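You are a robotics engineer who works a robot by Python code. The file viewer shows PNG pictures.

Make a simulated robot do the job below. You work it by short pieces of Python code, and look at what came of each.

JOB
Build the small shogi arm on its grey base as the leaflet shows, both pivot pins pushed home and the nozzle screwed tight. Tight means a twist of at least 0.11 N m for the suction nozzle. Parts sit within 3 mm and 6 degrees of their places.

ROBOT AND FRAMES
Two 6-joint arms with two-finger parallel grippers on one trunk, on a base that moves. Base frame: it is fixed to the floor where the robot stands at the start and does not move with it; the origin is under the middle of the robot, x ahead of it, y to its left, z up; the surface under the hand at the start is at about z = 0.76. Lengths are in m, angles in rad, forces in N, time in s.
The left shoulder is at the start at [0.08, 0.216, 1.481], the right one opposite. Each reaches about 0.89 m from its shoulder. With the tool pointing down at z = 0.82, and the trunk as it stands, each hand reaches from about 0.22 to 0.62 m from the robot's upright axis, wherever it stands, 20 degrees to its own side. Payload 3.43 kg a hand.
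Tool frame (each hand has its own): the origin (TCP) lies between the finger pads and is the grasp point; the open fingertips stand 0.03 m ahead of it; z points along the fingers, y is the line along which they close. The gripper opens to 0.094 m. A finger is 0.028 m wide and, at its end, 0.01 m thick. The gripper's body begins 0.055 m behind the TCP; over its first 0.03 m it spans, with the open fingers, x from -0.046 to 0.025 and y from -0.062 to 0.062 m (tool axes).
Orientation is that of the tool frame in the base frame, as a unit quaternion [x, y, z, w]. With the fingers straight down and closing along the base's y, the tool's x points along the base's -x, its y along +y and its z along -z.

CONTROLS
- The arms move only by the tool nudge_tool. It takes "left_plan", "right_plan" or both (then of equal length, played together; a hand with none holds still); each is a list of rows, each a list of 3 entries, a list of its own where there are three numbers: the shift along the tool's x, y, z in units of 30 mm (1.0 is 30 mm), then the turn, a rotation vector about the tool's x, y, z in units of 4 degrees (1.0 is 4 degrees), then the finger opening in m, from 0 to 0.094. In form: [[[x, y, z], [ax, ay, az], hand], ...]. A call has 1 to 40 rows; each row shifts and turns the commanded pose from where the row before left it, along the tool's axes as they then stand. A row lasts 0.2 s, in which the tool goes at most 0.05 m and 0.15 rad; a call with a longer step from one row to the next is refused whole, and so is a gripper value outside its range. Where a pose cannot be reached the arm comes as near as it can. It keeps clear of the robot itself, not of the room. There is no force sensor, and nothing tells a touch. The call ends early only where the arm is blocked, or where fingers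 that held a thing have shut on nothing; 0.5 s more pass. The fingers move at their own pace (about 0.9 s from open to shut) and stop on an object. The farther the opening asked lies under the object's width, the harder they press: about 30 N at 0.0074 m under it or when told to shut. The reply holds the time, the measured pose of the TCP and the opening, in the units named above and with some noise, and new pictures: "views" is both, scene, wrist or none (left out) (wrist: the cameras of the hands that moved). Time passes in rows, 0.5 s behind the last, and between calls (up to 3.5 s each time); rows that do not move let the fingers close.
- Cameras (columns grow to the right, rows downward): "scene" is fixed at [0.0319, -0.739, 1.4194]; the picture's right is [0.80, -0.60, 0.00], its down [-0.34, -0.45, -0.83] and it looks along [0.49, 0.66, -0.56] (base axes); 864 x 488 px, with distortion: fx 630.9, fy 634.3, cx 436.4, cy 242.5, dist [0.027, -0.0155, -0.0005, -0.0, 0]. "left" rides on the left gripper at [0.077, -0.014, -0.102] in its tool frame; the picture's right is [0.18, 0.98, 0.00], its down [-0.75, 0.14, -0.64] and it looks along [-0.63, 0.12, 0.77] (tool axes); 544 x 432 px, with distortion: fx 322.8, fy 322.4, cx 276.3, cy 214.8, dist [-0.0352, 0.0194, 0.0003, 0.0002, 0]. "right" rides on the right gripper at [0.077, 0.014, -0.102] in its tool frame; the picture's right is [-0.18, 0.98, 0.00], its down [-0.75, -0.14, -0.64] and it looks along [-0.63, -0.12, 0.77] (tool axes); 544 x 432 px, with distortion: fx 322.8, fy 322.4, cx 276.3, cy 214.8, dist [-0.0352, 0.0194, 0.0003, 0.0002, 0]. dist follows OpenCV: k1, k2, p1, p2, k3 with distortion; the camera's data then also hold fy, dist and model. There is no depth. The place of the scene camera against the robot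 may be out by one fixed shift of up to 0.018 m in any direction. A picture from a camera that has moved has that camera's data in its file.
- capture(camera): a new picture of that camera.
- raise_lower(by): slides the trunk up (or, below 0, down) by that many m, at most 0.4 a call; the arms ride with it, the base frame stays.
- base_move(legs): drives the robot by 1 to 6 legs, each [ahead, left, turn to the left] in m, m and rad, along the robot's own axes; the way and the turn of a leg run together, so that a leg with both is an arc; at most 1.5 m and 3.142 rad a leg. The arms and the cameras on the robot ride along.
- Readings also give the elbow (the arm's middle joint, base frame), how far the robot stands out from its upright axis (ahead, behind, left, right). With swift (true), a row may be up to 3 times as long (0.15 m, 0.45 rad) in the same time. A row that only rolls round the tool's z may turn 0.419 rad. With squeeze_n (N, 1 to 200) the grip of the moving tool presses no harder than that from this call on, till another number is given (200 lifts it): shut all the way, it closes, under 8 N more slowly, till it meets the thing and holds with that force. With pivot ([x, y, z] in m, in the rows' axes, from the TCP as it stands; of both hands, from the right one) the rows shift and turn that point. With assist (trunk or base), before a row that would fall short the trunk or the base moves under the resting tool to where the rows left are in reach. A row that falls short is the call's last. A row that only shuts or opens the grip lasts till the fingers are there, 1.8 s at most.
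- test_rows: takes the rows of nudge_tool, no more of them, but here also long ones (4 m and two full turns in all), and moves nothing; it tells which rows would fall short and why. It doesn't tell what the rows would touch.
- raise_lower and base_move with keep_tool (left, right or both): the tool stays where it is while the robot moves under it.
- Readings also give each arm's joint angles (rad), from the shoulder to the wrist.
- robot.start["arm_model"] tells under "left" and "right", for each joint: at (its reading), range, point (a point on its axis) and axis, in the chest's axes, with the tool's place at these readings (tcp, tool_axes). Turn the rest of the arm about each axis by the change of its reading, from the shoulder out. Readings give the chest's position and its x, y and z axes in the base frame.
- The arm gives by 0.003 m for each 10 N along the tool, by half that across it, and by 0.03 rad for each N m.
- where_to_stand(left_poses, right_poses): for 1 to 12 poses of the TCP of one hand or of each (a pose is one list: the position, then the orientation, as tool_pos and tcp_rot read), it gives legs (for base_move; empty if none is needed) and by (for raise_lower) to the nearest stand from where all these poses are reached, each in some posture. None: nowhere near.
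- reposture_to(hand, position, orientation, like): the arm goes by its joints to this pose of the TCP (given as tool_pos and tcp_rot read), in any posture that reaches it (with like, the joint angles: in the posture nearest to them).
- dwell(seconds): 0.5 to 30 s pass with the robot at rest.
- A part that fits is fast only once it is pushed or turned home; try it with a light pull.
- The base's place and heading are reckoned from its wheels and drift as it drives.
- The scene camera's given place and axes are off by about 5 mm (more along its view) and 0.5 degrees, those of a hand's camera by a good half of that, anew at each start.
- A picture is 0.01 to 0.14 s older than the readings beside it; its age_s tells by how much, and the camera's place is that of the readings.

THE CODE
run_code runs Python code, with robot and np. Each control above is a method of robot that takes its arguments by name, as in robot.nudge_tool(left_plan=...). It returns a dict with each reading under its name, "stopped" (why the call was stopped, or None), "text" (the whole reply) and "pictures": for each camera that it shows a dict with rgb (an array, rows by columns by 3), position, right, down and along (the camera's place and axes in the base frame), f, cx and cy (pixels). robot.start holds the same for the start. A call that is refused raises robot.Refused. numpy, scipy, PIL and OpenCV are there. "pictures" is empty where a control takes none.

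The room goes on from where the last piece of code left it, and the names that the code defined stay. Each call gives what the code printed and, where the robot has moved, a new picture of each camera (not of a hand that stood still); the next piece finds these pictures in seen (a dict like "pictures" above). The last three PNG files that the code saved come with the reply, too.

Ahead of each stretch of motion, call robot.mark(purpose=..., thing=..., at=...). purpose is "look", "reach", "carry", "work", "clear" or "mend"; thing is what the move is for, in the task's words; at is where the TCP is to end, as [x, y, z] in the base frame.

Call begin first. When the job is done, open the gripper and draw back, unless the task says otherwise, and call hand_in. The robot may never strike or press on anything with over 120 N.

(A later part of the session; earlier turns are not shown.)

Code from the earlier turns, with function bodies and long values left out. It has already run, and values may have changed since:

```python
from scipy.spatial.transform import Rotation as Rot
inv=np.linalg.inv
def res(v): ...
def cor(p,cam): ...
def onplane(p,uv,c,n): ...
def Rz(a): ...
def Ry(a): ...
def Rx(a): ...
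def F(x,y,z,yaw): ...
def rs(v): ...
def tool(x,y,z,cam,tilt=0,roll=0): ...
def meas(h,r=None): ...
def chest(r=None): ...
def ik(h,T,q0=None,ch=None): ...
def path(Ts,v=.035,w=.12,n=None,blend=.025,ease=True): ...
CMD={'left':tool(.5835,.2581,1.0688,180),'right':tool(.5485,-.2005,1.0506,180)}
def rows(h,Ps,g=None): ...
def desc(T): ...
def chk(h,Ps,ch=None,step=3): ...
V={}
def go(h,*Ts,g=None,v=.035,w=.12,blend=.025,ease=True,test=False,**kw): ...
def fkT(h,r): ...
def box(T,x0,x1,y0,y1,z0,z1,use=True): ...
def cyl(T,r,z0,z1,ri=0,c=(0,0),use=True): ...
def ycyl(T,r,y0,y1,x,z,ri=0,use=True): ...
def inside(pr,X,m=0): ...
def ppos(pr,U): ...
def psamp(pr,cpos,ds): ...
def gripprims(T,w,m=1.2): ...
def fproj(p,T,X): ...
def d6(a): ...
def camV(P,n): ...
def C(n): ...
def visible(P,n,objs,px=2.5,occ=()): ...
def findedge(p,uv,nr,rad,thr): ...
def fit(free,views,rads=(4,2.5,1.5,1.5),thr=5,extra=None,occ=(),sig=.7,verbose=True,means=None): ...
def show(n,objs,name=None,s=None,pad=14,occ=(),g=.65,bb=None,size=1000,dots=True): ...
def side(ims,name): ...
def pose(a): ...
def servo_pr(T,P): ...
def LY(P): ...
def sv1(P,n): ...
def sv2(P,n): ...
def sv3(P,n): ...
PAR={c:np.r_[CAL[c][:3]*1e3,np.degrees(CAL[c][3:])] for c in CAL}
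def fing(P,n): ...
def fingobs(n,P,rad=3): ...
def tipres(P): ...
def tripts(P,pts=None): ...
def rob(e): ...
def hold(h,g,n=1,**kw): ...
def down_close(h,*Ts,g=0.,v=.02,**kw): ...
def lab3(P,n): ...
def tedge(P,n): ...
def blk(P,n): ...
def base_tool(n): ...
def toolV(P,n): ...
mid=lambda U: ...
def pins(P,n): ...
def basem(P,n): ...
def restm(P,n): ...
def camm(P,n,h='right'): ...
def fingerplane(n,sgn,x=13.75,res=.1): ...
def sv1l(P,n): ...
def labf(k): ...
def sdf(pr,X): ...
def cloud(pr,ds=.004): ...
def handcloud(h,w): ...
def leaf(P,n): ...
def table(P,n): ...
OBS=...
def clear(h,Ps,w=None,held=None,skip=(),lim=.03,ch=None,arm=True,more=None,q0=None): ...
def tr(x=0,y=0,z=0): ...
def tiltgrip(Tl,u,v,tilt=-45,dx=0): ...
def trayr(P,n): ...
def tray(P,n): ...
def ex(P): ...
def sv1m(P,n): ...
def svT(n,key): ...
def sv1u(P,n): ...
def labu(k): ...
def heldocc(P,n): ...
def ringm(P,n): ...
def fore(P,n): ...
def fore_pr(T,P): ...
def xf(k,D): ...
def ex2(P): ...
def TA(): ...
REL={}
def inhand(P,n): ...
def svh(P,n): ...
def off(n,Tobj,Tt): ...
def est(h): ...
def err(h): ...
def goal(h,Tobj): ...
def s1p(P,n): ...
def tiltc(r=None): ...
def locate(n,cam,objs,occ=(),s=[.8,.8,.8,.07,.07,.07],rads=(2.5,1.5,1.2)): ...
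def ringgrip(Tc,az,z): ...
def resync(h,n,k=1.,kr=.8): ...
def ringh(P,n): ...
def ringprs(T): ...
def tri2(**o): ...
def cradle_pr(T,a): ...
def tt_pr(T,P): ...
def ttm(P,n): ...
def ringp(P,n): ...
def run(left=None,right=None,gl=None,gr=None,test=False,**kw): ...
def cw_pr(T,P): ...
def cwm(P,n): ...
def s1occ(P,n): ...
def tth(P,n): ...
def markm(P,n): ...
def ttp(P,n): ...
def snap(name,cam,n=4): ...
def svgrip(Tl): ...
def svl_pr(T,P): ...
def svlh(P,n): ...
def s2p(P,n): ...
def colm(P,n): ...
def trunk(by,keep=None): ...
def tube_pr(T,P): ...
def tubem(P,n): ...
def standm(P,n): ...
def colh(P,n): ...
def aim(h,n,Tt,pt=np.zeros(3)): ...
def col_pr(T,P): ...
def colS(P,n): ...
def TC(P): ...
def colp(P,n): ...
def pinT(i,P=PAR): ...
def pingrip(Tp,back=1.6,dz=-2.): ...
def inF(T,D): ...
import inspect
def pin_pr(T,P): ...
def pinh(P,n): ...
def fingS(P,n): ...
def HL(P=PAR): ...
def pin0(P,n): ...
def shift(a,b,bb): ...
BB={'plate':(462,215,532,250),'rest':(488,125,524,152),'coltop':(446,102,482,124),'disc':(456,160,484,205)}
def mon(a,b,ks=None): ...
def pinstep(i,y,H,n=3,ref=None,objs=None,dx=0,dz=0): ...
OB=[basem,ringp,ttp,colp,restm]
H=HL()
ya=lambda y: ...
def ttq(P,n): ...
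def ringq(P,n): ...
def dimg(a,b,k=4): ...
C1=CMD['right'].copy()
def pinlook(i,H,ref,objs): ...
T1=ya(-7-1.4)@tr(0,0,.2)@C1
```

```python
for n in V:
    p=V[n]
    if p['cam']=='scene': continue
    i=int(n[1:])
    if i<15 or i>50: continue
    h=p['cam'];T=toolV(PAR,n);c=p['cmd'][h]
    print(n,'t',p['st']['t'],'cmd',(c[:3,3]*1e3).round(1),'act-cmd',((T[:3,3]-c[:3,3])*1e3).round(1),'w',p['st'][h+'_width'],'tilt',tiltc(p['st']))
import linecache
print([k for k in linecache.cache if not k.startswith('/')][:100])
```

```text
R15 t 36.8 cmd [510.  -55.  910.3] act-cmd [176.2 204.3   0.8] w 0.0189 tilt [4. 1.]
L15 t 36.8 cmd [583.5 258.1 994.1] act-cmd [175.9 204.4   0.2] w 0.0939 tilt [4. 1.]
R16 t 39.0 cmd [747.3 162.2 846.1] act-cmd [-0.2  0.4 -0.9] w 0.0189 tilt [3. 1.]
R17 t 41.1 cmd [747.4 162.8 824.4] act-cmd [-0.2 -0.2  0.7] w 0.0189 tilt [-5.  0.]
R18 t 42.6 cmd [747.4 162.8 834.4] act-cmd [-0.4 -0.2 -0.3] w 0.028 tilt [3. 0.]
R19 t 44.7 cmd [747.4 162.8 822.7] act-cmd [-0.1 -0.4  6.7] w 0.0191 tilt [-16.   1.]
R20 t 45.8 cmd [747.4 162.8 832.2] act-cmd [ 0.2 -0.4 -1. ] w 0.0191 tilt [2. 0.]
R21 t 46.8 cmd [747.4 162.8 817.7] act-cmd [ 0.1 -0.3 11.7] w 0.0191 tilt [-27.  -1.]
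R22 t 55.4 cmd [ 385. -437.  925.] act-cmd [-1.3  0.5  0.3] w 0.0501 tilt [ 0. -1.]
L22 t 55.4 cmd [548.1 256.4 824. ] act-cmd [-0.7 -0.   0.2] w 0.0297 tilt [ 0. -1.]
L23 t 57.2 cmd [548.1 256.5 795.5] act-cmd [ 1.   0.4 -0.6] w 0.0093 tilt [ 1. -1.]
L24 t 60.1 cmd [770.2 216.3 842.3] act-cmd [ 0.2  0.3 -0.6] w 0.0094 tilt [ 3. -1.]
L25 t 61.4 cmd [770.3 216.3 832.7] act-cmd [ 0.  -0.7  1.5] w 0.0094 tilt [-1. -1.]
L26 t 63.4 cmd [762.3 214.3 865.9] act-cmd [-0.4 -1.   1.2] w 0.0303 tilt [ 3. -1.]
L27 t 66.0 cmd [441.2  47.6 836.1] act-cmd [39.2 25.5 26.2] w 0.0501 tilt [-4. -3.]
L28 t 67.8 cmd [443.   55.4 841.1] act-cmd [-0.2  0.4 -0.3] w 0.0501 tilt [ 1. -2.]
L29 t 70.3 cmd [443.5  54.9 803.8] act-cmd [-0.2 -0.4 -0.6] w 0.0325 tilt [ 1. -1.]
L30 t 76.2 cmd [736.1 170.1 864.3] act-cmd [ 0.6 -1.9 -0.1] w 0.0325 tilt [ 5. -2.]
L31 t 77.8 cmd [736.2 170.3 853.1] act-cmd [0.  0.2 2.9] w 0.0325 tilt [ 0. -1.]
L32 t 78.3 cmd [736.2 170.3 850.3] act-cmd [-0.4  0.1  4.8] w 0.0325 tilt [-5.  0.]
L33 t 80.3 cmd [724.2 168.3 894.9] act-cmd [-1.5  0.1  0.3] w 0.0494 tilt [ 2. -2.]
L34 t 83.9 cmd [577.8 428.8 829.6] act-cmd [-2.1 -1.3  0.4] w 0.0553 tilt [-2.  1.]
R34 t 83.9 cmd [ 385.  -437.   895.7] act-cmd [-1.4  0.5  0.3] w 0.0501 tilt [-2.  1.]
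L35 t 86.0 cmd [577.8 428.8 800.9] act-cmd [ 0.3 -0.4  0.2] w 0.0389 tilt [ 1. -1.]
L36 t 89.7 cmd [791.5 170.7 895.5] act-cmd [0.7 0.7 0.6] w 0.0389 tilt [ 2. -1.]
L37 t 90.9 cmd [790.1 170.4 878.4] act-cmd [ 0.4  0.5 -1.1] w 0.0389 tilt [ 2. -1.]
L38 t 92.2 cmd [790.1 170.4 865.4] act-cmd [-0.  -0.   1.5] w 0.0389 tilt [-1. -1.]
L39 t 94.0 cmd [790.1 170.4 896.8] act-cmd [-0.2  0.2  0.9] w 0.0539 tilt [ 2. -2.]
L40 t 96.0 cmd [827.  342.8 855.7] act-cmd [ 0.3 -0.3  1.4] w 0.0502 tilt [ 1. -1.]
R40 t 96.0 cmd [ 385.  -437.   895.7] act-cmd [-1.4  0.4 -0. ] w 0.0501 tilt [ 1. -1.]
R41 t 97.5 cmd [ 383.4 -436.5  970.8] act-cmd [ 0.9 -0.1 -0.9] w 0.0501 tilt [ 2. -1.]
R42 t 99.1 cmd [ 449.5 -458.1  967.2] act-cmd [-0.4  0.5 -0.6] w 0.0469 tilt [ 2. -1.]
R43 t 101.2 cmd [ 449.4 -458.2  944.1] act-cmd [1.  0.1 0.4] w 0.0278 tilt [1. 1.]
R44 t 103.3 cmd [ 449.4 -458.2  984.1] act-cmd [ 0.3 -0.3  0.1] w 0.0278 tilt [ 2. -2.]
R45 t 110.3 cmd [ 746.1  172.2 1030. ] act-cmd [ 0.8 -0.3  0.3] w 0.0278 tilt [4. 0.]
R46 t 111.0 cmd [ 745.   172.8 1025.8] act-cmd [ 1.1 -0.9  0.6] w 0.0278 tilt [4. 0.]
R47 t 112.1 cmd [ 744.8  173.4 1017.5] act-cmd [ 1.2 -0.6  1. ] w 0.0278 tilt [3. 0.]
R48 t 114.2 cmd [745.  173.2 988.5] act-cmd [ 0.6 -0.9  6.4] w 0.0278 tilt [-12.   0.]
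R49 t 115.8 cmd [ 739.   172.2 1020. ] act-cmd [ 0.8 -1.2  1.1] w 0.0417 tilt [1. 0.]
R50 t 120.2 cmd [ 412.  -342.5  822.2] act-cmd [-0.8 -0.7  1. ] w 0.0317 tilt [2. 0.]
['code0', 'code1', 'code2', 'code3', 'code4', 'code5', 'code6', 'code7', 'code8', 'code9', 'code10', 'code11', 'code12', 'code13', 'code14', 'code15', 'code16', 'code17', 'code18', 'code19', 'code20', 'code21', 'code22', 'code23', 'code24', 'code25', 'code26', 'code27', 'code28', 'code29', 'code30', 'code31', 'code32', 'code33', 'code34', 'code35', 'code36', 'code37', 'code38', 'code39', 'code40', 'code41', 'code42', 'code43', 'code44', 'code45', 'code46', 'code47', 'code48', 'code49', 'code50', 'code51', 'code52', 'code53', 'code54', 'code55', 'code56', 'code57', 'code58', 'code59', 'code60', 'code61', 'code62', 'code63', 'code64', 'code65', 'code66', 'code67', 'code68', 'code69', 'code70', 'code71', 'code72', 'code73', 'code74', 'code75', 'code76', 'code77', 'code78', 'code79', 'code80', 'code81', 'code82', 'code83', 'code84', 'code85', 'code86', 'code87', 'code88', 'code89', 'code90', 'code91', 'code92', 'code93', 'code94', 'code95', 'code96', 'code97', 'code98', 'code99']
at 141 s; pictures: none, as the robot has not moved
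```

```python
PAR['h']=np.array([0,-1.9,0,0,0,0.])
C0=CMD['right'].copy()  # old-model cmd y=-2.6
T1=tr(0,0,-.7)@ya(-20)@C0
Ps=[tr(0,0,-.5)@ya(-5)@C0,tr(0,0,-.7)@ya(-12)@C0,tr(0,0,-.7)@ya(-18)@C0,T1,T1]
r=run(right=Ps)
pinlook(68,H,'S54',OB)
show('R68',[ttp,colp,pinh],'a.png',bb=(245,160,315,250),dots=True)
show('S68',[ttp,colp,pinh],'b.png',bb=(415,160,465,200),dots=True)
```

```text
right rows 5 [0.6821 0.1601 0.8529] az -168.84 zdir [ 0.4523  0.0854 -0.8878] err mm [ 1.8  1.2 -1.1] rot [ 0.03 -0.13  0.04] w 0.0135 q [-0.433, 0.077, 0.0, 1.279, -0.148, -0.897, 0.307]
t 141.6 chest [0.1778, 0.2024, 1.4982] stopped None
{'R68': (853, 0.21)}
  vR68 [ 0.67  0.51 -0.37  0.04  0.03 -0.08] +- [0.1  0.11 0.08 0.03 0.04 0.02]
R68 [0.6812 0.1597 0.853 ] az -168.83 zdir [ 0.451   0.0836 -0.8886] vs cmd [ 0.9   0.71 -1.  ]
offset in target frame mm [ -0.04 -23.47  -1.01] deg [ 0.02 -0.1   0.05]
cmd offset in target frame mm [  0.48 -24.5   -0.02] deg [0. 0. 0.]
{'plate': ([-0.0, 0.02], 1.0), 'rest': ([0.01, 0.01], 1.0), 'coltop': ([-0.25, 0.01], 0.999), 'disc': ([-0.02, -0.02], 0.996)}
[2. 0.]
at 142 s; pictures: scene, right, a.png, b.png
```

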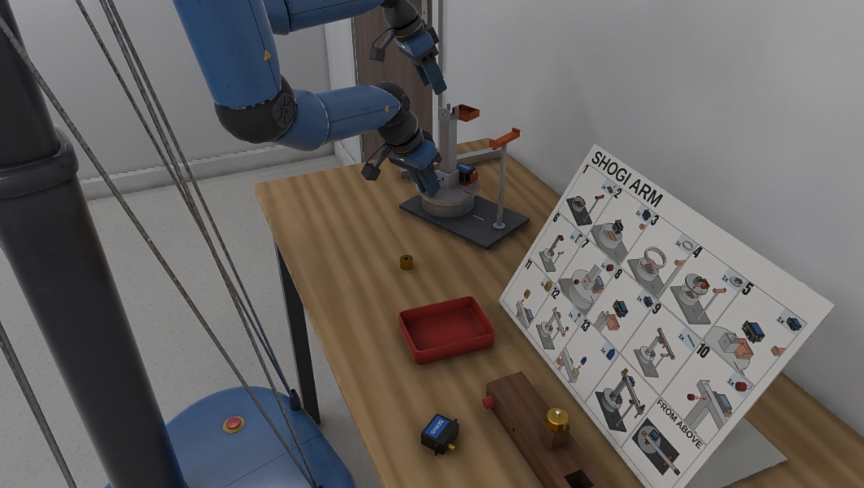

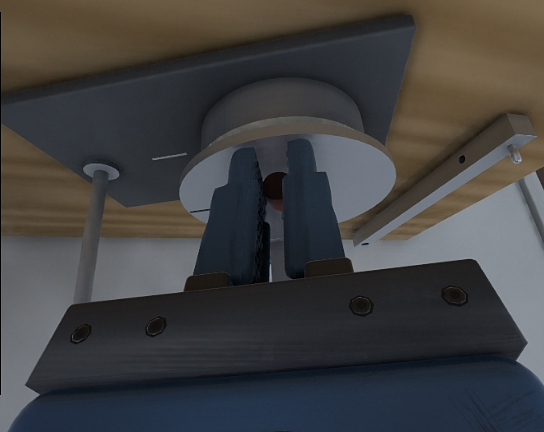

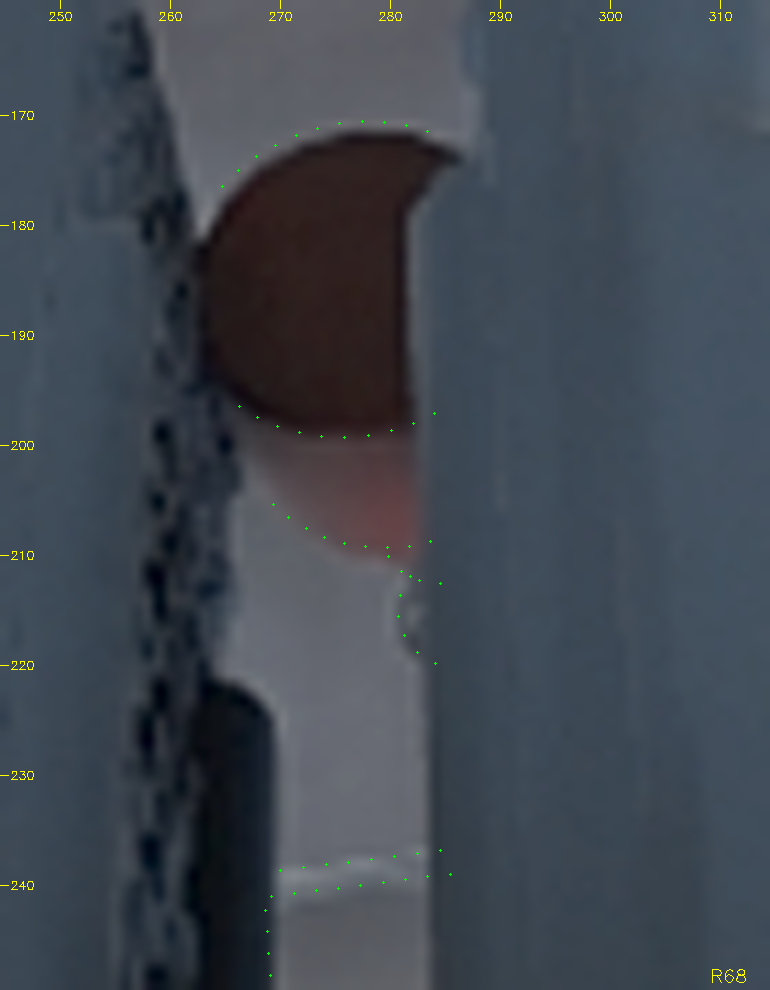

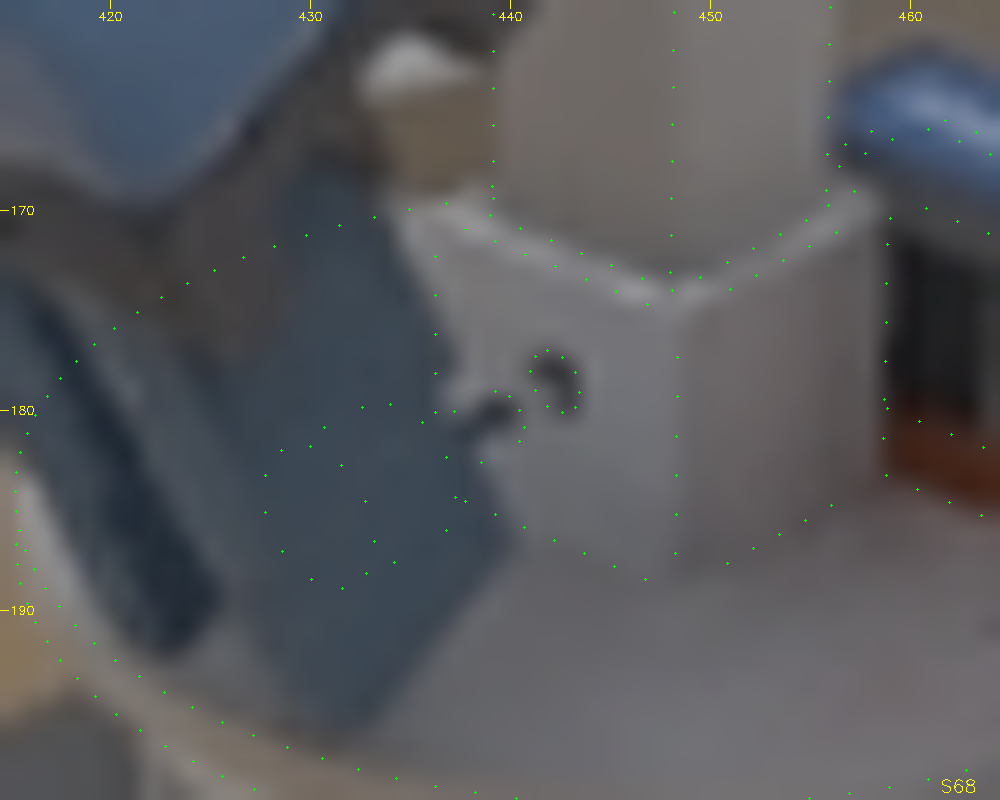

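```python
PAR['h']=np.array([0,-1.9,.4,0,0,0.])
C0=CMD['right'].copy();Y0=-24.5
def ycmd(y): return ya(y-Y0)@C0
def probe(i,Hh,ref,objs):
    n='R%d'%i;snap(n,'right');fit({'v'+n:[.8,.8,.8,.07,.07,.07]},{n:objs},occ=[pinh],rads=(3,2,1.5,1.2),verbose=False)
    D=inv(Hh)@inhand(PAR,n);Cc=inv(Hh)@CMD['right']@REL['right']@d6(PAR['h'])
    snap('S%d'%i,'scene',6);V['S%d'%i]['via']=n
    print(n,'cmd %.2f'%(Cc[1,3]*1e3),'act',(D[:3,3]*1e3).round(2),'dy %.2f'%((D[1,3]-Cc[1,3])*1e3),'rot',Rot.from_matrix(D[:3,:3]).as_rotvec(degrees=True).round(2),tiltc(),'col',np.round(shift(ref,'S%d'%i,BB['coltop'])[0],2))
r=run(right=[ycmd(y) for y in (-21,-18,-15,-12,-9,-7,-6)]);probe(69,H,'S54',OB)
r=run(right=[ycmd(y) for y in (-4.5,-3)]);probe(70,H,'S54',OB)
r=run(right=[ycmd(y) for y in (-1.5,0,1.5,3)]);probe(71,H,'S54',OB)
r=run(right=[ycmd(y) for y in (2,.5,-.7,-1.3)]);probe(72,H,'S54',OB)
```

```text
right rows 7 [0.7005 0.1635 0.8525] az -168.97 zdir [ 0.4509  0.0829 -0.8887] err mm [ 2.   1.  -1.5] rot [-0.06 -0.02 -0.09] w 0.0135 q [-0.422, 0.131, 0.0, 1.211, -0.143, -0.881, 0.295]
t 143.3 chest [0.1776, 0.2023, 1.4982] stopped None
R69 cmd -6.00 act [-0.18 -4.84 -0.44] dy 1.16 rot [-0.02 -0.09  0.06] [1. 0.] col [-0.25  0.02]
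right rows 2 [0.7016 0.1639 0.8537] az -168.97 zdir [ 0.4509  0.0829 -0.8887] err mm [ 0.2  0.8 -0.3] rot [-0.06 -0.02 -0.09] w 0.0135 q [-0.422, 0.138, 0.0, 1.203, -0.145, -0.881, 0.297]
t 144.0 chest [0.1766, 0.2029, 1.4989] stopped None
R70 cmd -3.00 act [-0.2  -3.1  -0.46] dy -0.10 rot [-0.02 -0.13 -0.  ] [-1. -1.] col [-0.26  0.01]
right rows 4 [0.7047 0.1651 0.8534] az -168.84 zdir [ 0.4467  0.0849 -0.8906] err mm [-2.6  0.9 -0.6] rot [-0.    0.23  0.04] w 0.0135 q [-0.419, 0.152, 0.0, 1.185, -0.138, -0.883, 0.29]
t 144.9 chest [0.1745, 0.2036, 1.4981] stopped None
R71 cmd 3.00 act [-0.17 -0.54 -0.43] dy -3.54 rot [-0.35 -0.1   0.06] [-12.  -2.] col [-0.24  0.02]
right rows 4 [0.7045 0.165  0.8534] az -168.83 zdir [ 0.4506  0.0853 -0.8886] err mm [ 1.4  1.6 -0.6] rot [ 0.02 -0.02  0.05] w 0.0135 q [-0.419, 0.145, 0.0, 1.194, -0.14, -0.88, 0.291]
t 145.8 chest [0.1747, 0.2032, 1.4987] stopped None
R72 cmd -1.30 act [-0.15 -0.6  -0.4 ] dy 0.70 rot [-0.14 -0.08  0.06] [-2.  0.] col [-0.22  0.01]
at 146 s; pictures: scene, right
```

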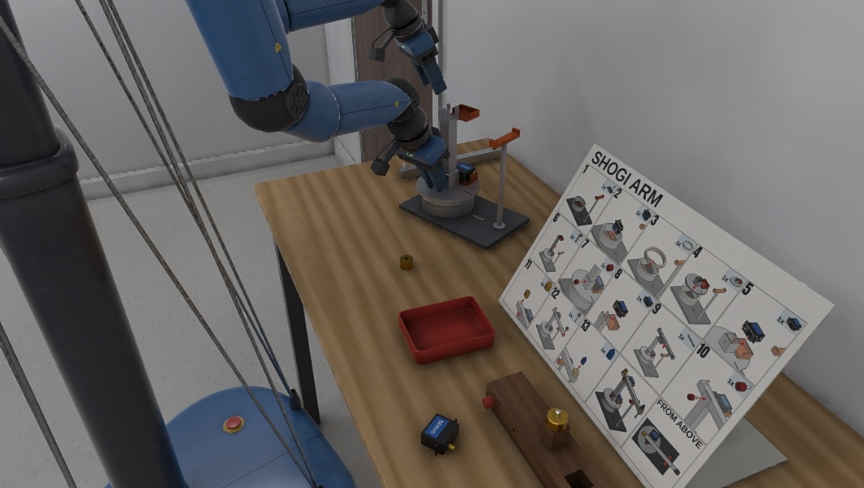

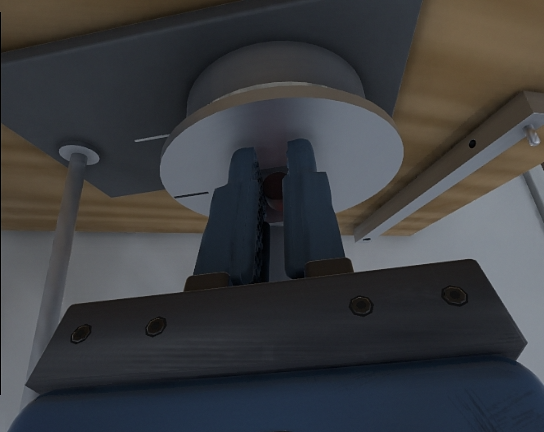

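```python
r=run(right=[ycmd(y) for y in (-1.7,-2.1)]);probe(73,H,'S54',OB)
```

```text
right rows 2 [0.7045 0.165  0.8533] az -168.83 zdir [ 0.4506  0.0853 -0.8886] err mm [ 2.2  1.7 -0.7] rot [ 0.02 -0.02  0.05] w 0.0135 q [-0.421, 0.143, 0.0, 1.196, -0.141, -0.878, 0.293]
t 146.3 chest [0.175, 0.2032, 1.4987] stopped None
R73 cmd -2.10 act [-0.17 -0.62 -0.42] dy 1.48 rot [-0.02 -0.1   0.08] [0. 0.] col [-0.23  0.01]
at 146 s; pictures: scene
```

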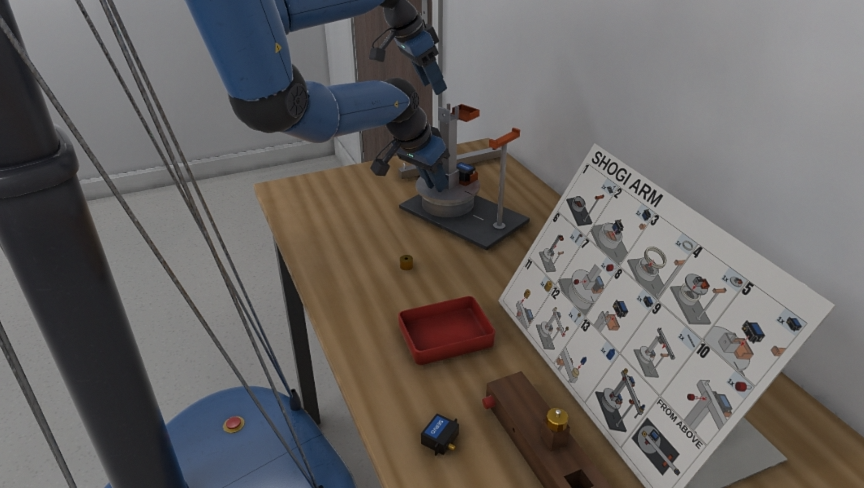

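```python
r=run(right=[ycmd(y) for y in (-2.35,-2.6)]);probe(74,H,'S54',OB)
```

```text
right rows 2 [0.7036 0.1653 0.8533] az -168.84 zdir [ 0.4523  0.0854 -0.8878] err mm [ 1.8  2.1 -0.7] rot [ 0.03 -0.13  0.04] w 0.0135 q [-0.421, 0.14, 0.0, 1.201, -0.143, -0.878, 0.293]
t 146.8 chest [0.1763, 0.2028, 1.498] stopped None
R74 cmd -2.60 act [-0.19 -1.58 -0.44] dy 1.02 rot [ 0.06 -0.12  0.06] [3. 0.] col [-0.23  0.03]
at 147 s; pictures: scene
```

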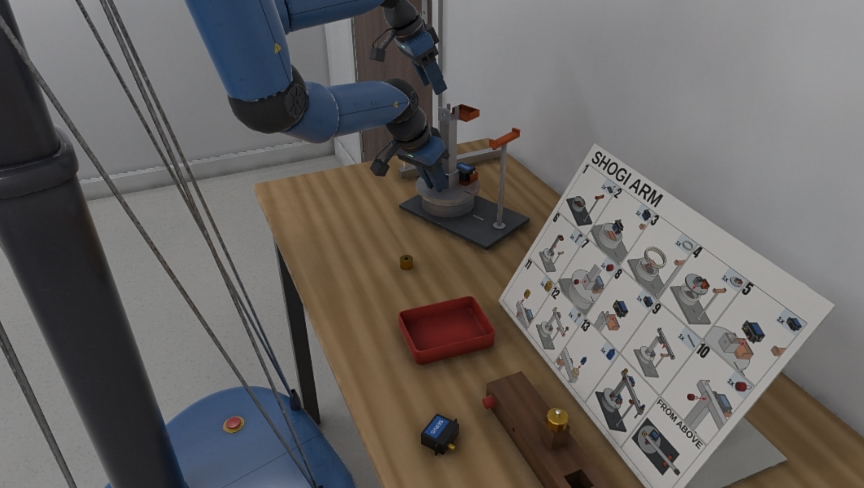

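```python
r=run(right=[ycmd(y) for y in (-8,-15,-22,-25,-22,-18,-14,-11,-8.5,-7,-6.4,-6.4)]);probe(75,H,'S54',OB)
for i,y in enumerate((-5.4,-4.6,-3.8,-3.,-2.2,-1.4,-.6)):
    r=run(right=[ycmd(y)]*2);probe(76+i,H,'S54',OB)
```

```text
right rows 12 [0.6993 0.1637 0.8539] az -168.84 zdir [ 0.4523  0.0854 -0.8878] err mm [ 1.2  1.3 -0.1] rot [ 0.03 -0.13  0.04] w 0.0135 q [-0.422, 0.127, 0.0, 1.216, -0.143, -0.883, 0.295]
t 149.3 chest [0.176, 0.2028, 1.498] stopped None
R75 cmd -6.40 act [-0.18 -6.14 -0.49] dy 0.26 rot [ 0.01 -0.09  0.06] [1. 0.] col [-0.25  0.02]
right rows 2 [0.6998 0.1637 0.853 ] az -168.98 zdir [ 0.4527  0.083  -0.8878] err mm [ 0.7  1.1 -1. ] rot [-0.05 -0.13 -0.09] w 0.0135 q [-0.422, 0.131, 0.0, 1.21, -0.143, -0.881, 0.295]
t 149.8 chest [0.1759, 0.2028, 1.498] stopped None
R76 cmd -5.40 act [ 0.   -4.79 -0.5 ] dy 0.61 rot [-0.   -0.11  0.05] [0. 0.] col [-0.26  0.02]
right rows 2 [0.6999 0.1638 0.853 ] az -168.86 zdir [ 0.4525  0.0835 -0.8878] err mm [ 0.1  1.  -1. ] rot [-0.08 -0.14  0.02] w 0.0135 q [-0.422, 0.131, 0.0, 1.211, -0.143, -0.881, 0.295]
t 150.3 chest [0.176, 0.2028, 1.498] stopped None
R77 cmd -4.60 act [-0.05 -4.71 -0.49] dy -0.11 rot [ 0.01 -0.11  0.06] [1. 0.] col [-0.25  0.02]
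right rows 2 [0.7011 0.1622 0.8536] az -168.86 zdir [ 0.4508  0.0834 -0.8887] err mm [ 0.5 -0.7 -0.4] rot [-0.09 -0.03  0.02] w 0.0135 q [-0.421, 0.136, 0.0, 1.206, -0.141, -0.88, 0.293]
t 150.8 chest [0.1758, 0.2029, 1.498] stopped None
R78 cmd -3.80 act [-0.09 -3.57 -0.5 ] dy 0.23 rot [-0.01 -0.1   0.07] [0. 0.] col [-0.26  0.01]
right rows 2 [0.7028 0.164  0.854 ] az -168.86 zdir [ 0.4508  0.0834 -0.8887] err mm [ 1.4  0.9 -0. ] rot [-0.09 -0.03  0.02] w 0.0135 q [-0.421, 0.14, 0.0, 1.201, -0.141, -0.88, 0.293]
t 151.3 chest [0.1758, 0.2028, 1.498] stopped None
R79 cmd -3.00 act [-0.07 -2.34 -0.5 ] dy 0.66 rot [-0.01 -0.11  0.07] [-1.  0.] col [-0.25  0.01]
right rows 2 [0.703 0.164 0.854] az -168.86 zdir [ 0.4525  0.0835 -0.8878] err mm [ 0.8  0.8 -0. ] rot [-0.08 -0.14  0.02] w 0.0135 q [-0.421, 0.14, 0.0, 1.201, -0.141, -0.88, 0.293]
t 151.8 chest [0.176, 0.2028, 1.498] stopped None
R80 cmd -2.20 act [-0.04 -2.1  -0.51] dy 0.10 rot [ 0.   -0.11  0.07] [1. 0.] col [-0.25  0.01]
right rows 2 [0.7047 0.1642 0.8536] az -168.86 zdir [ 0.4508  0.0834 -0.8887] err mm [ 1.7  0.8 -0.4] rot [-0.09 -0.03  0.02] w 0.0135 q [-0.419, 0.143, 0.0, 1.196, -0.141, -0.878, 0.291]
t 152.3 chest [0.176, 0.2028, 1.498] stopped None
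R81 cmd -1.40 act [-0.   -0.69 -0.44] dy 0.71 rot [-0.01 -0.1   0.07] [1. 0.] col [-0.25  0.01]
right rows 2 [0.7048 0.1642 0.8536] az -168.86 zdir [ 0.4508  0.0834 -0.8887] err mm [ 1.   0.7 -0.4] rot [-0.09 -0.03  0.02] w 0.0135 q [-0.419, 0.145, 0.0, 1.194, -0.141, -0.878, 0.291]
t 152.8 chest [0.1765, 0.2028, 1.4969] stopped None
R82 cmd -0.60 act [ 0.01 -0.61 -0.5 ] dy -0.02 rot [-0.04 -0.11  0.08] [-1.  0.] col [-0.25  0.01]
at 153 s; pictures: scene
```

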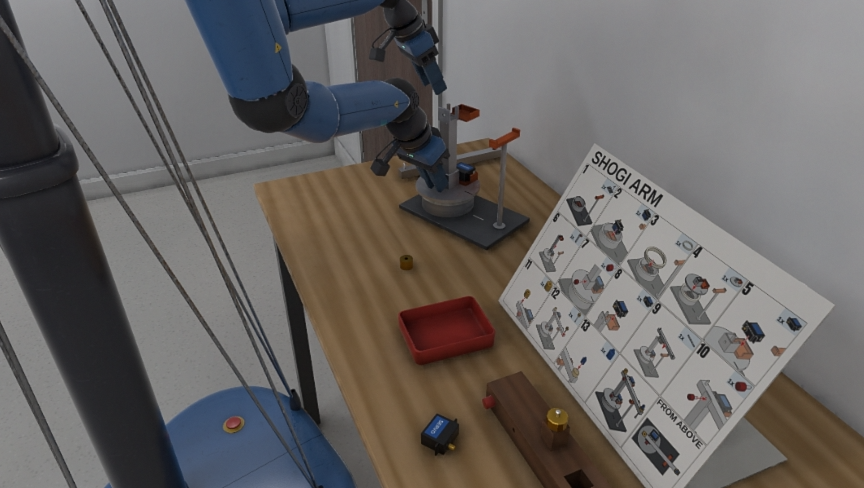

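```python
r=run(right=[ycmd(y) for y in (1,3,4.5,4.5,3,1.5,.3)]);probe(83,H,'S54',OB)
robot.mark(purpose='clear',thing='lower pivot pin',at=(tr(0,0,25)@ycmd(-25))[:3,3].tolist())
T1=tr(0,0,22)@ycmd(-22)
Ps=[ycmd(.3)]+path([ycmd(0),T1],n=4)+[T1]
r=run(right=Ps,gr=.034)
locate('R84','right',OB)
PAR['p1']=np.zeros(6)
def pin1p(P,n): return pin_pr(HL(P)@d6(P['p1']),P)[:1]
fit({'p1':[1,2,.2,.01,.01,.01]},{'R84':[pin1p]},occ=[ttp,colp,fing],rads=(2.5,1.5,1.2))
snap('S84','scene',10);mon('S54','S84')
show('R84',[ttp,colp,pin1p],'a.png',bb=(225,120,335,230),dots=True)
show('S84',[ttp,colp,pin1p],'b.png',bb=(415,160,465,200),dots=True)
```

```text
right rows 7 [0.7049 0.1643 0.8538] az -168.97 zdir [ 0.4492  0.0827 -0.8896] err mm [ 0.3  0.6 -0.2] rot [-0.07  0.09 -0.09] w 0.0135 q [-0.419, 0.148, 0.0, 1.19, -0.14, -0.883, 0.291]
t 154.3 chest [0.1761, 0.2026, 1.4968] stopped None
R83 cmd 0.30 act [ 0.01 -0.54 -0.49] dy -0.84 rot [-0.32 -0.13  0.03] [-5. -1.] col [-0.23  0.01]
right rows 6 [0.6852 0.1598 0.8757] az -169.03 zdir [ 0.4524  0.0865 -0.8876] err mm [ 2.4  0.4 -0.3] rot [ 0.2  -0.11 -0.15] w 0.0338 q [-0.431, 0.061, 0.0, 1.37, -0.134, -0.967, 0.291]
t 156.1 chest [0.1767, 0.203, 1.4972] stopped None
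{'R84': (1011, 0.21)}
  vR84 [ 0.04 -0.09 -0.81 -0.04  0.03 -0.07] +- [0.11 0.1  0.08 0.03 0.04 0.02]
R84 [0.6831 0.1604 0.8756] az -168.90 zdir [ 0.4521  0.0882 -0.8876] vs cmd [ 0.38  0.98 -0.45]
{'R84': (52, 0.24)}
  p1 [-0.38 -1.67 -0.09  0.   -0.    0.  ] +- [0.1  0.38 0.19 0.01 0.01 0.01]
{'plate': ([0.02, -0.01], 0.999), 'rest': ([0.03, -0.02], 1.0), 'coltop': ([-0.24, 0.01], 0.999), 'disc': ([-0.02, -0.0], 0.999)}
at 156 s; pictures: scene, right, a.png, b.png
```

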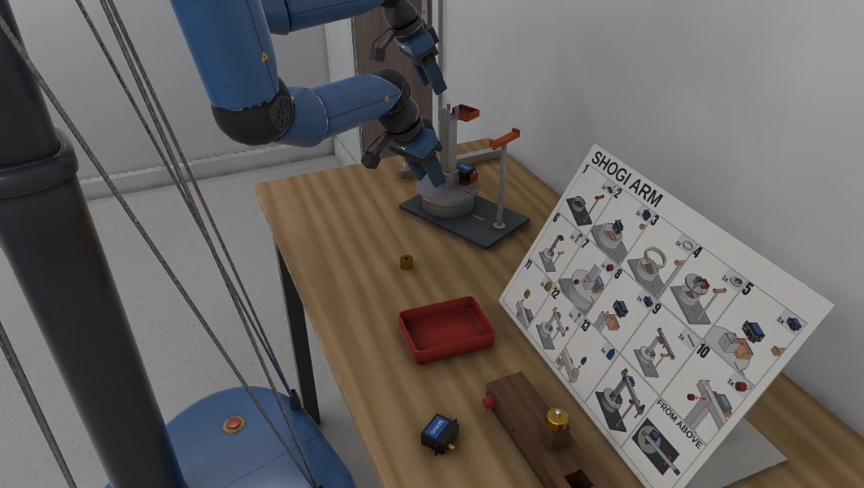

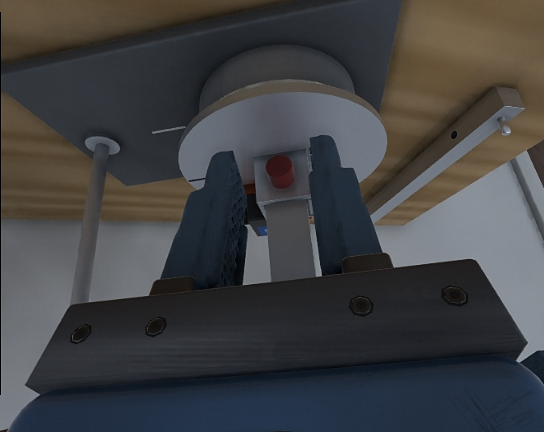

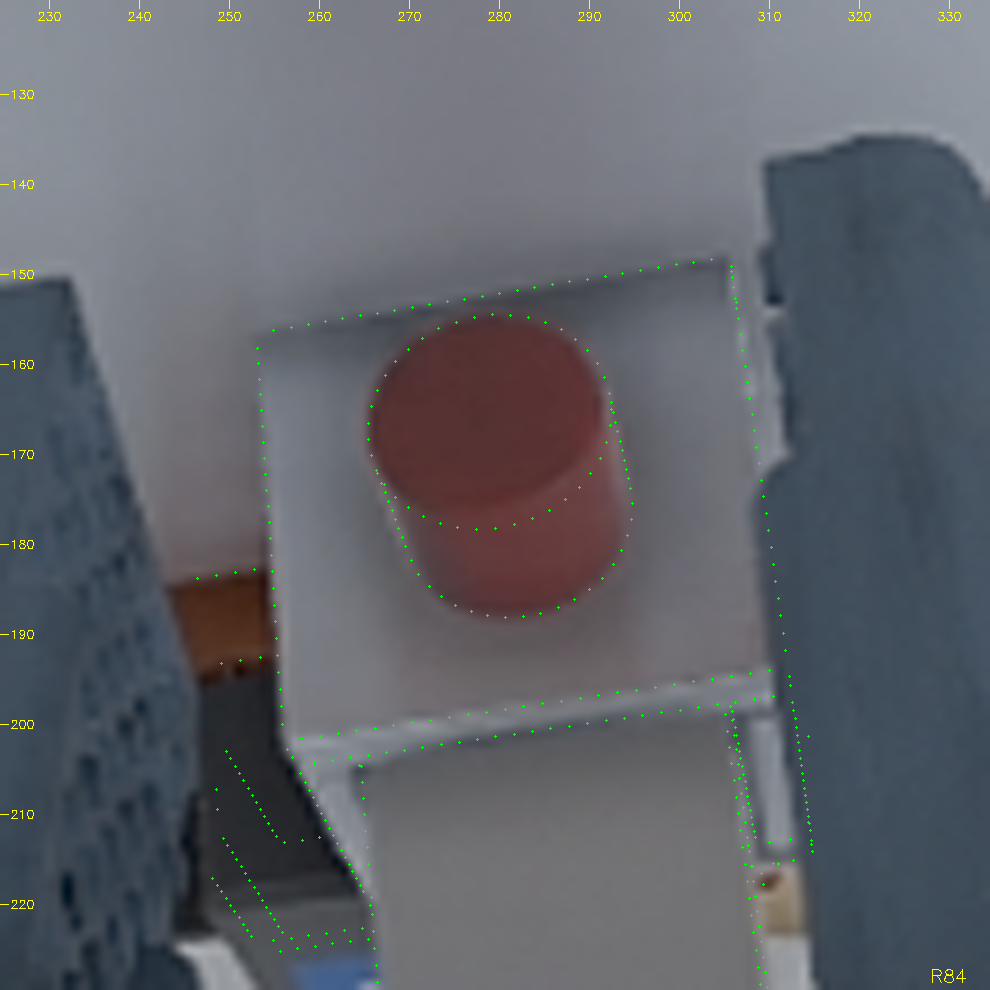

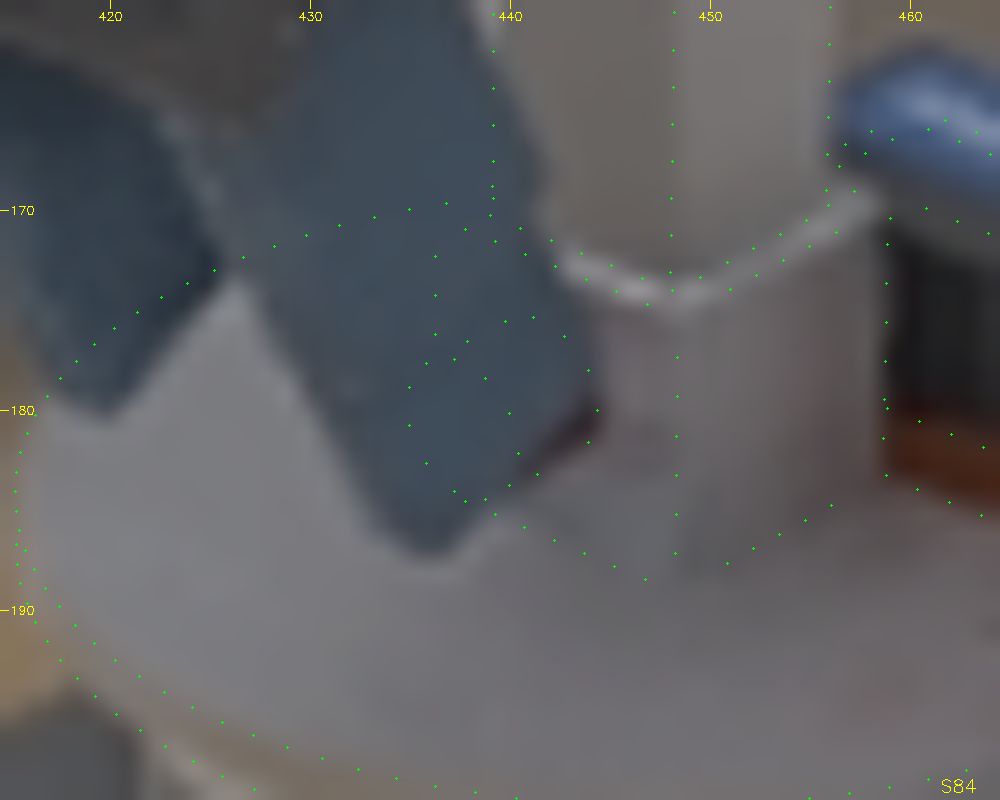

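```python
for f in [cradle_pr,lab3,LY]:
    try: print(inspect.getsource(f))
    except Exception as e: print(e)
am=robot.start['arm_model']['right'];print({k:(v if k!='joints' else [j['range'] for j in v]) for k,v in am.items()} if 'joints' in am else am)
TS=pose(PAR['sv3'])
def T3(P=PAR): return TC(P)@tr(10,33.4,140.5)
def rel(az,tilt=0): 
    return tool(.021,0,.0412,az,tilt)
for nm,R_ in [('height',rel(180)),('ends far',tool(0,.0085,.0408,90)),('ends near',tool(0,.0085,.0408,-90))]:
    for Tt in (TS,T3()):
        G=Tt@R_;print(nm,desc(G));clear('right',[G],w=.046 if nm=='height' else .052,skip=['sv3'])
```

```text
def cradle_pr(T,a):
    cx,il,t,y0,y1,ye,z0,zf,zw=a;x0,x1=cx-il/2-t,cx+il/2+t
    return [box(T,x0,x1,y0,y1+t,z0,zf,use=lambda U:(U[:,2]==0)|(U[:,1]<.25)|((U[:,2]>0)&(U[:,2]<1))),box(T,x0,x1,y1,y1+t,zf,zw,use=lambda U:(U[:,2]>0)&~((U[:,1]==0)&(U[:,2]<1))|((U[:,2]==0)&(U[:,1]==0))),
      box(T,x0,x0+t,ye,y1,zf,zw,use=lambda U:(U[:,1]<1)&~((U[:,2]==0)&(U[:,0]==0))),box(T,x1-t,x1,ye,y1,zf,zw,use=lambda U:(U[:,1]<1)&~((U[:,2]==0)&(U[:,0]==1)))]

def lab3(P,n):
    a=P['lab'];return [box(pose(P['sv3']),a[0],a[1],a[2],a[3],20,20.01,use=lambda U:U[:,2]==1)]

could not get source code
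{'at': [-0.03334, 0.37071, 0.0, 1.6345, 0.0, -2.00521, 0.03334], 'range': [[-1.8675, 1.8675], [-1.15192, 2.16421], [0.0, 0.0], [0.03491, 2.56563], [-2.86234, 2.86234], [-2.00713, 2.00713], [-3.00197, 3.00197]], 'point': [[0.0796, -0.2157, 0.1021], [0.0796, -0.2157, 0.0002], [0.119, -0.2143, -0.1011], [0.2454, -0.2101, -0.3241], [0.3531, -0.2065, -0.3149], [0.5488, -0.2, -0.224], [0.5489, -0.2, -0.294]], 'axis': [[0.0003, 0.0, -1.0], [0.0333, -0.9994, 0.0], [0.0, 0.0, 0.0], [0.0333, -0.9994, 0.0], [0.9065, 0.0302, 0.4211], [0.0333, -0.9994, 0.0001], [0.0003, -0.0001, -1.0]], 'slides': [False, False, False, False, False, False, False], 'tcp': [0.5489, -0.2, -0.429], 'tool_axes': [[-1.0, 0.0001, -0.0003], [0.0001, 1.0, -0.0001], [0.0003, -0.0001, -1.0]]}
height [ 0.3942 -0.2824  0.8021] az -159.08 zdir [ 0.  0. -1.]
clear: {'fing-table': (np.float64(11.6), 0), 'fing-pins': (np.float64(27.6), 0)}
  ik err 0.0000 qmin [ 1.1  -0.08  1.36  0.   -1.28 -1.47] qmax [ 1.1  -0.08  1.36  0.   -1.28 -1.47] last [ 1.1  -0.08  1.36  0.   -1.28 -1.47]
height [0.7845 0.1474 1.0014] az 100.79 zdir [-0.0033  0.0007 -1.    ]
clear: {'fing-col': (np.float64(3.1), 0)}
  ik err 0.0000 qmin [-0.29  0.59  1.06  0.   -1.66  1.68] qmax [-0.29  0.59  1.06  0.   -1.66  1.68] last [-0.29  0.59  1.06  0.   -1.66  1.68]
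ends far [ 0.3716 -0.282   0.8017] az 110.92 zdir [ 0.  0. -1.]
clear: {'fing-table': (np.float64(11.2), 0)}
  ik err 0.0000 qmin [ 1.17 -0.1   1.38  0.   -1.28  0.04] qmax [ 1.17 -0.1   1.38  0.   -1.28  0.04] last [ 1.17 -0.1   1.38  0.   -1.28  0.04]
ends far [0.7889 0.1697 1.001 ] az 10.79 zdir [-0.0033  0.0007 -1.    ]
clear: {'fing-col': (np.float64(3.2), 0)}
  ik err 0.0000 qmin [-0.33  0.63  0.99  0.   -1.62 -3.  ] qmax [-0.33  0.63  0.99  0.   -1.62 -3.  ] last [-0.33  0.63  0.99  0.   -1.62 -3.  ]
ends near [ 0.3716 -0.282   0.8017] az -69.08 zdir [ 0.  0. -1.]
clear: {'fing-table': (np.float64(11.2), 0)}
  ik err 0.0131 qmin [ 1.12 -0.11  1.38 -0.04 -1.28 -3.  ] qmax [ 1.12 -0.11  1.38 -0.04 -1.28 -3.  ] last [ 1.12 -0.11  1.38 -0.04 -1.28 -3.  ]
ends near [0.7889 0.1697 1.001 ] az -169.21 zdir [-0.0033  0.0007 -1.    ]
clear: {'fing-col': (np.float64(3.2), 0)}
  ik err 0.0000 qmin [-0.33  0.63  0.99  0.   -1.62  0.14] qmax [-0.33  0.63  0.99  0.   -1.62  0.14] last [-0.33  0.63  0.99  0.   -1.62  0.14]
at 156 s; pictures: none, as the robot has not moved
```

```python
OBS['p1']=pin1p
G=TS@rel(180);pre=tr(0,0,24)@G
way=[CMD['right'],tool(.645,.125,.905,192,22),tool(.565,-.12,.90,196,8),tool(.44,-.255,.87,200,2),pre]
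Ps=path(way,v=.042)
clear('right',Ps,w=.05);print(len(Ps))
robot.mark(purpose='reach',thing='third servo',at=G[:3,3].tolist())
r=run(right=Ps+[Ps[-1]],gr=.05)
locate('R85','right',[blk,sv3,lab3,pin0],rads=(5,3,1.5,1.2))
show('R85',[blk,sv3,pin0],'a.png',bb=(170,60,380,220),dots=True)
snap('S85','scene',16);mon('S54','S85')
show('S85',[ttp,colp,pin1p],'b.png',bb=(415,160,465,200),dots=True)
```

```text
clear: {'fing-sv3': (np.float64(17.5), 15), 'fing-pins': (np.float64(25.4), 14), 'fing-blk': (np.float64(29.1), 13)}
  ik err 0.0000 qmin [-0.42 -0.17  1.44 -0.12 -1.5  -1.47] qmax [ 1.1   0.03  1.76  0.09 -1.03  0.26] last [ 1.1  -0.1   1.46  0.   -1.36 -1.47]
16
right rows 17 [ 0.3951 -0.2826  0.825 ] az -159.27 zdir [-0.0004  0.002  -1.    ] err mm [ 0.9 -0.2 -1.1] rot [ 0.11  0.02 -0.19] w 0.0493 q [1.098, -0.098, 0.0, 1.456, 0.0, -1.358, -1.459]
t 159.8 chest [0.1766, 0.2027, 1.4972] stopped None
Traceback (most recent call last):
  File "code109", line 8, in <module>
    locate('R85','right',[blk,sv3,lab3,pin0],rads=(5,3,1.5,1.2))
    ~~~~~~^^^^^^^^^^^^^^^^^^^^^^^^^^^^^^^^^^^^^^^^^^^^^^^^^^^^^^
  File "code42", line 9, in locate
    snap(n,cam);PAR['v'+n]=np.zeros(6);fit({'v'+n:s},{n:objs},occ=occ,rads=rads);print(n,desc(toolV(PAR,n)),'vs cmd',((toolV(PAR,n)[:3,3]-CMD[cam][:3,3])*1e3).round(2))
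                                       ~~~^^^^^^^^^^^^^^^^^^^^^^^^^^^^^^^^^^^^^^
ValueError: operands could not be broadcast together with shapes (1,4,1,4) (435,1,1)
at 160 s; pictures: scene, right
```

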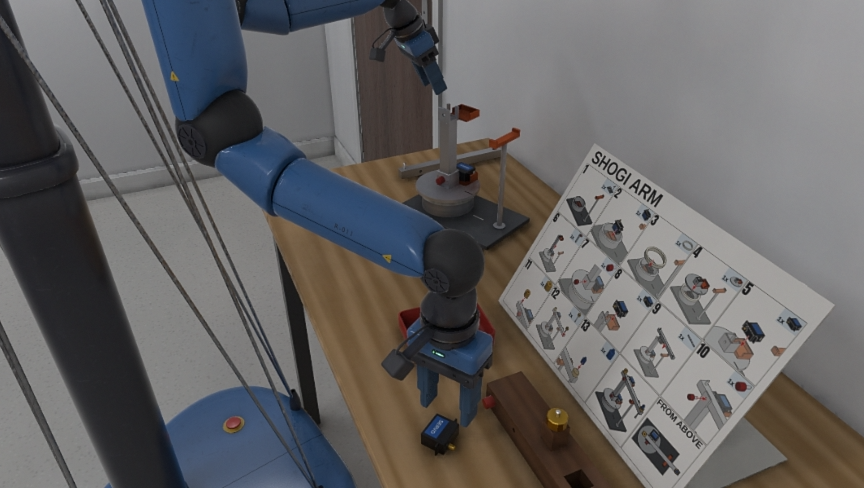

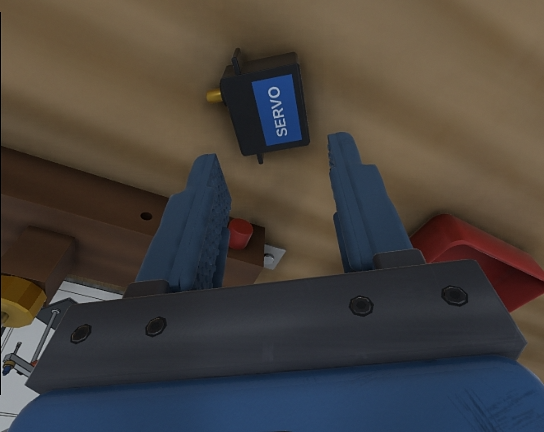

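```python
TS=np.r_[np.arange(.0006,.05,.0005),np.arange(.05,.35,.0025)]
import types,dis
used=set()
def names(co):
    for i in dis.get_instructions(co):
        if i.opname=='LOAD_GLOBAL': used.add(i.argval)
    for c in co.co_consts:
        if isinstance(c,types.CodeType): names(c)
for k,v in list(globals().items()):
    if isinstance(v,types.FunctionType) and v.__code__.co_filename.startswith('code'): names(v.__code__)
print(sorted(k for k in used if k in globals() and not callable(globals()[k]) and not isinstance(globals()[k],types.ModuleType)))
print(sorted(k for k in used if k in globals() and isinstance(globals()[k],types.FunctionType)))
locate('R85','right',[blk,sv3,lab3,pin0],rads=(5,3,1.5,1.2))
show('R85',[blk,sv3,lab3,pin0],'a.png',bb=(170,30,380,260),dots=True)
snap('S85','scene',16);mon('S54','S85')
show('S85',[ttp,colp,pin1p],'b.png',bb=(415,160,465,200),dots=True)
```

```text
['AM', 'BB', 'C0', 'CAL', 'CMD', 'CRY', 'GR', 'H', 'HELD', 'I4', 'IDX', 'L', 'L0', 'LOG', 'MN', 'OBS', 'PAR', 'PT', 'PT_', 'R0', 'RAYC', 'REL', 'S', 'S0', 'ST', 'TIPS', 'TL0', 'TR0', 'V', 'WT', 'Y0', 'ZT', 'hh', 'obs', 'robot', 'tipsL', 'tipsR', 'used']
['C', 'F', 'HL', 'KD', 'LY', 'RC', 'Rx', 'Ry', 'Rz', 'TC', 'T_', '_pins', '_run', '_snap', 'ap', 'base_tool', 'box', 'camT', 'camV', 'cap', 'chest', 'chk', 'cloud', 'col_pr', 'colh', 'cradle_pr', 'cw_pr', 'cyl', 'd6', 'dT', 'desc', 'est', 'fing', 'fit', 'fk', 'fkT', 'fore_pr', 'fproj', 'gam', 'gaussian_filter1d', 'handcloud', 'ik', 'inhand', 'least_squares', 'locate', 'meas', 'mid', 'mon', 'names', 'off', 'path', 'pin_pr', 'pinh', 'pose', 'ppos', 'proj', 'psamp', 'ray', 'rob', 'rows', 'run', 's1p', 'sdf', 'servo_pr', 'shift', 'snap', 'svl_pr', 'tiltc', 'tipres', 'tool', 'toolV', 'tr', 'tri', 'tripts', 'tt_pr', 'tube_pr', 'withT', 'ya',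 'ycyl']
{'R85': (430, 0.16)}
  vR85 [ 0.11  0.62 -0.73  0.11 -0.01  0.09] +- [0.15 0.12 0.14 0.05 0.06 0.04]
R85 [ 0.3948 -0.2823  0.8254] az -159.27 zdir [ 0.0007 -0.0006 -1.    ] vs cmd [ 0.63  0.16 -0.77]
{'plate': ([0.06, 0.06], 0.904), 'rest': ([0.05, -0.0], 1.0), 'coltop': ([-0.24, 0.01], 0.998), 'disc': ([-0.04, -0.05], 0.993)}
at 160 s; pictures: a.png, b.png
```

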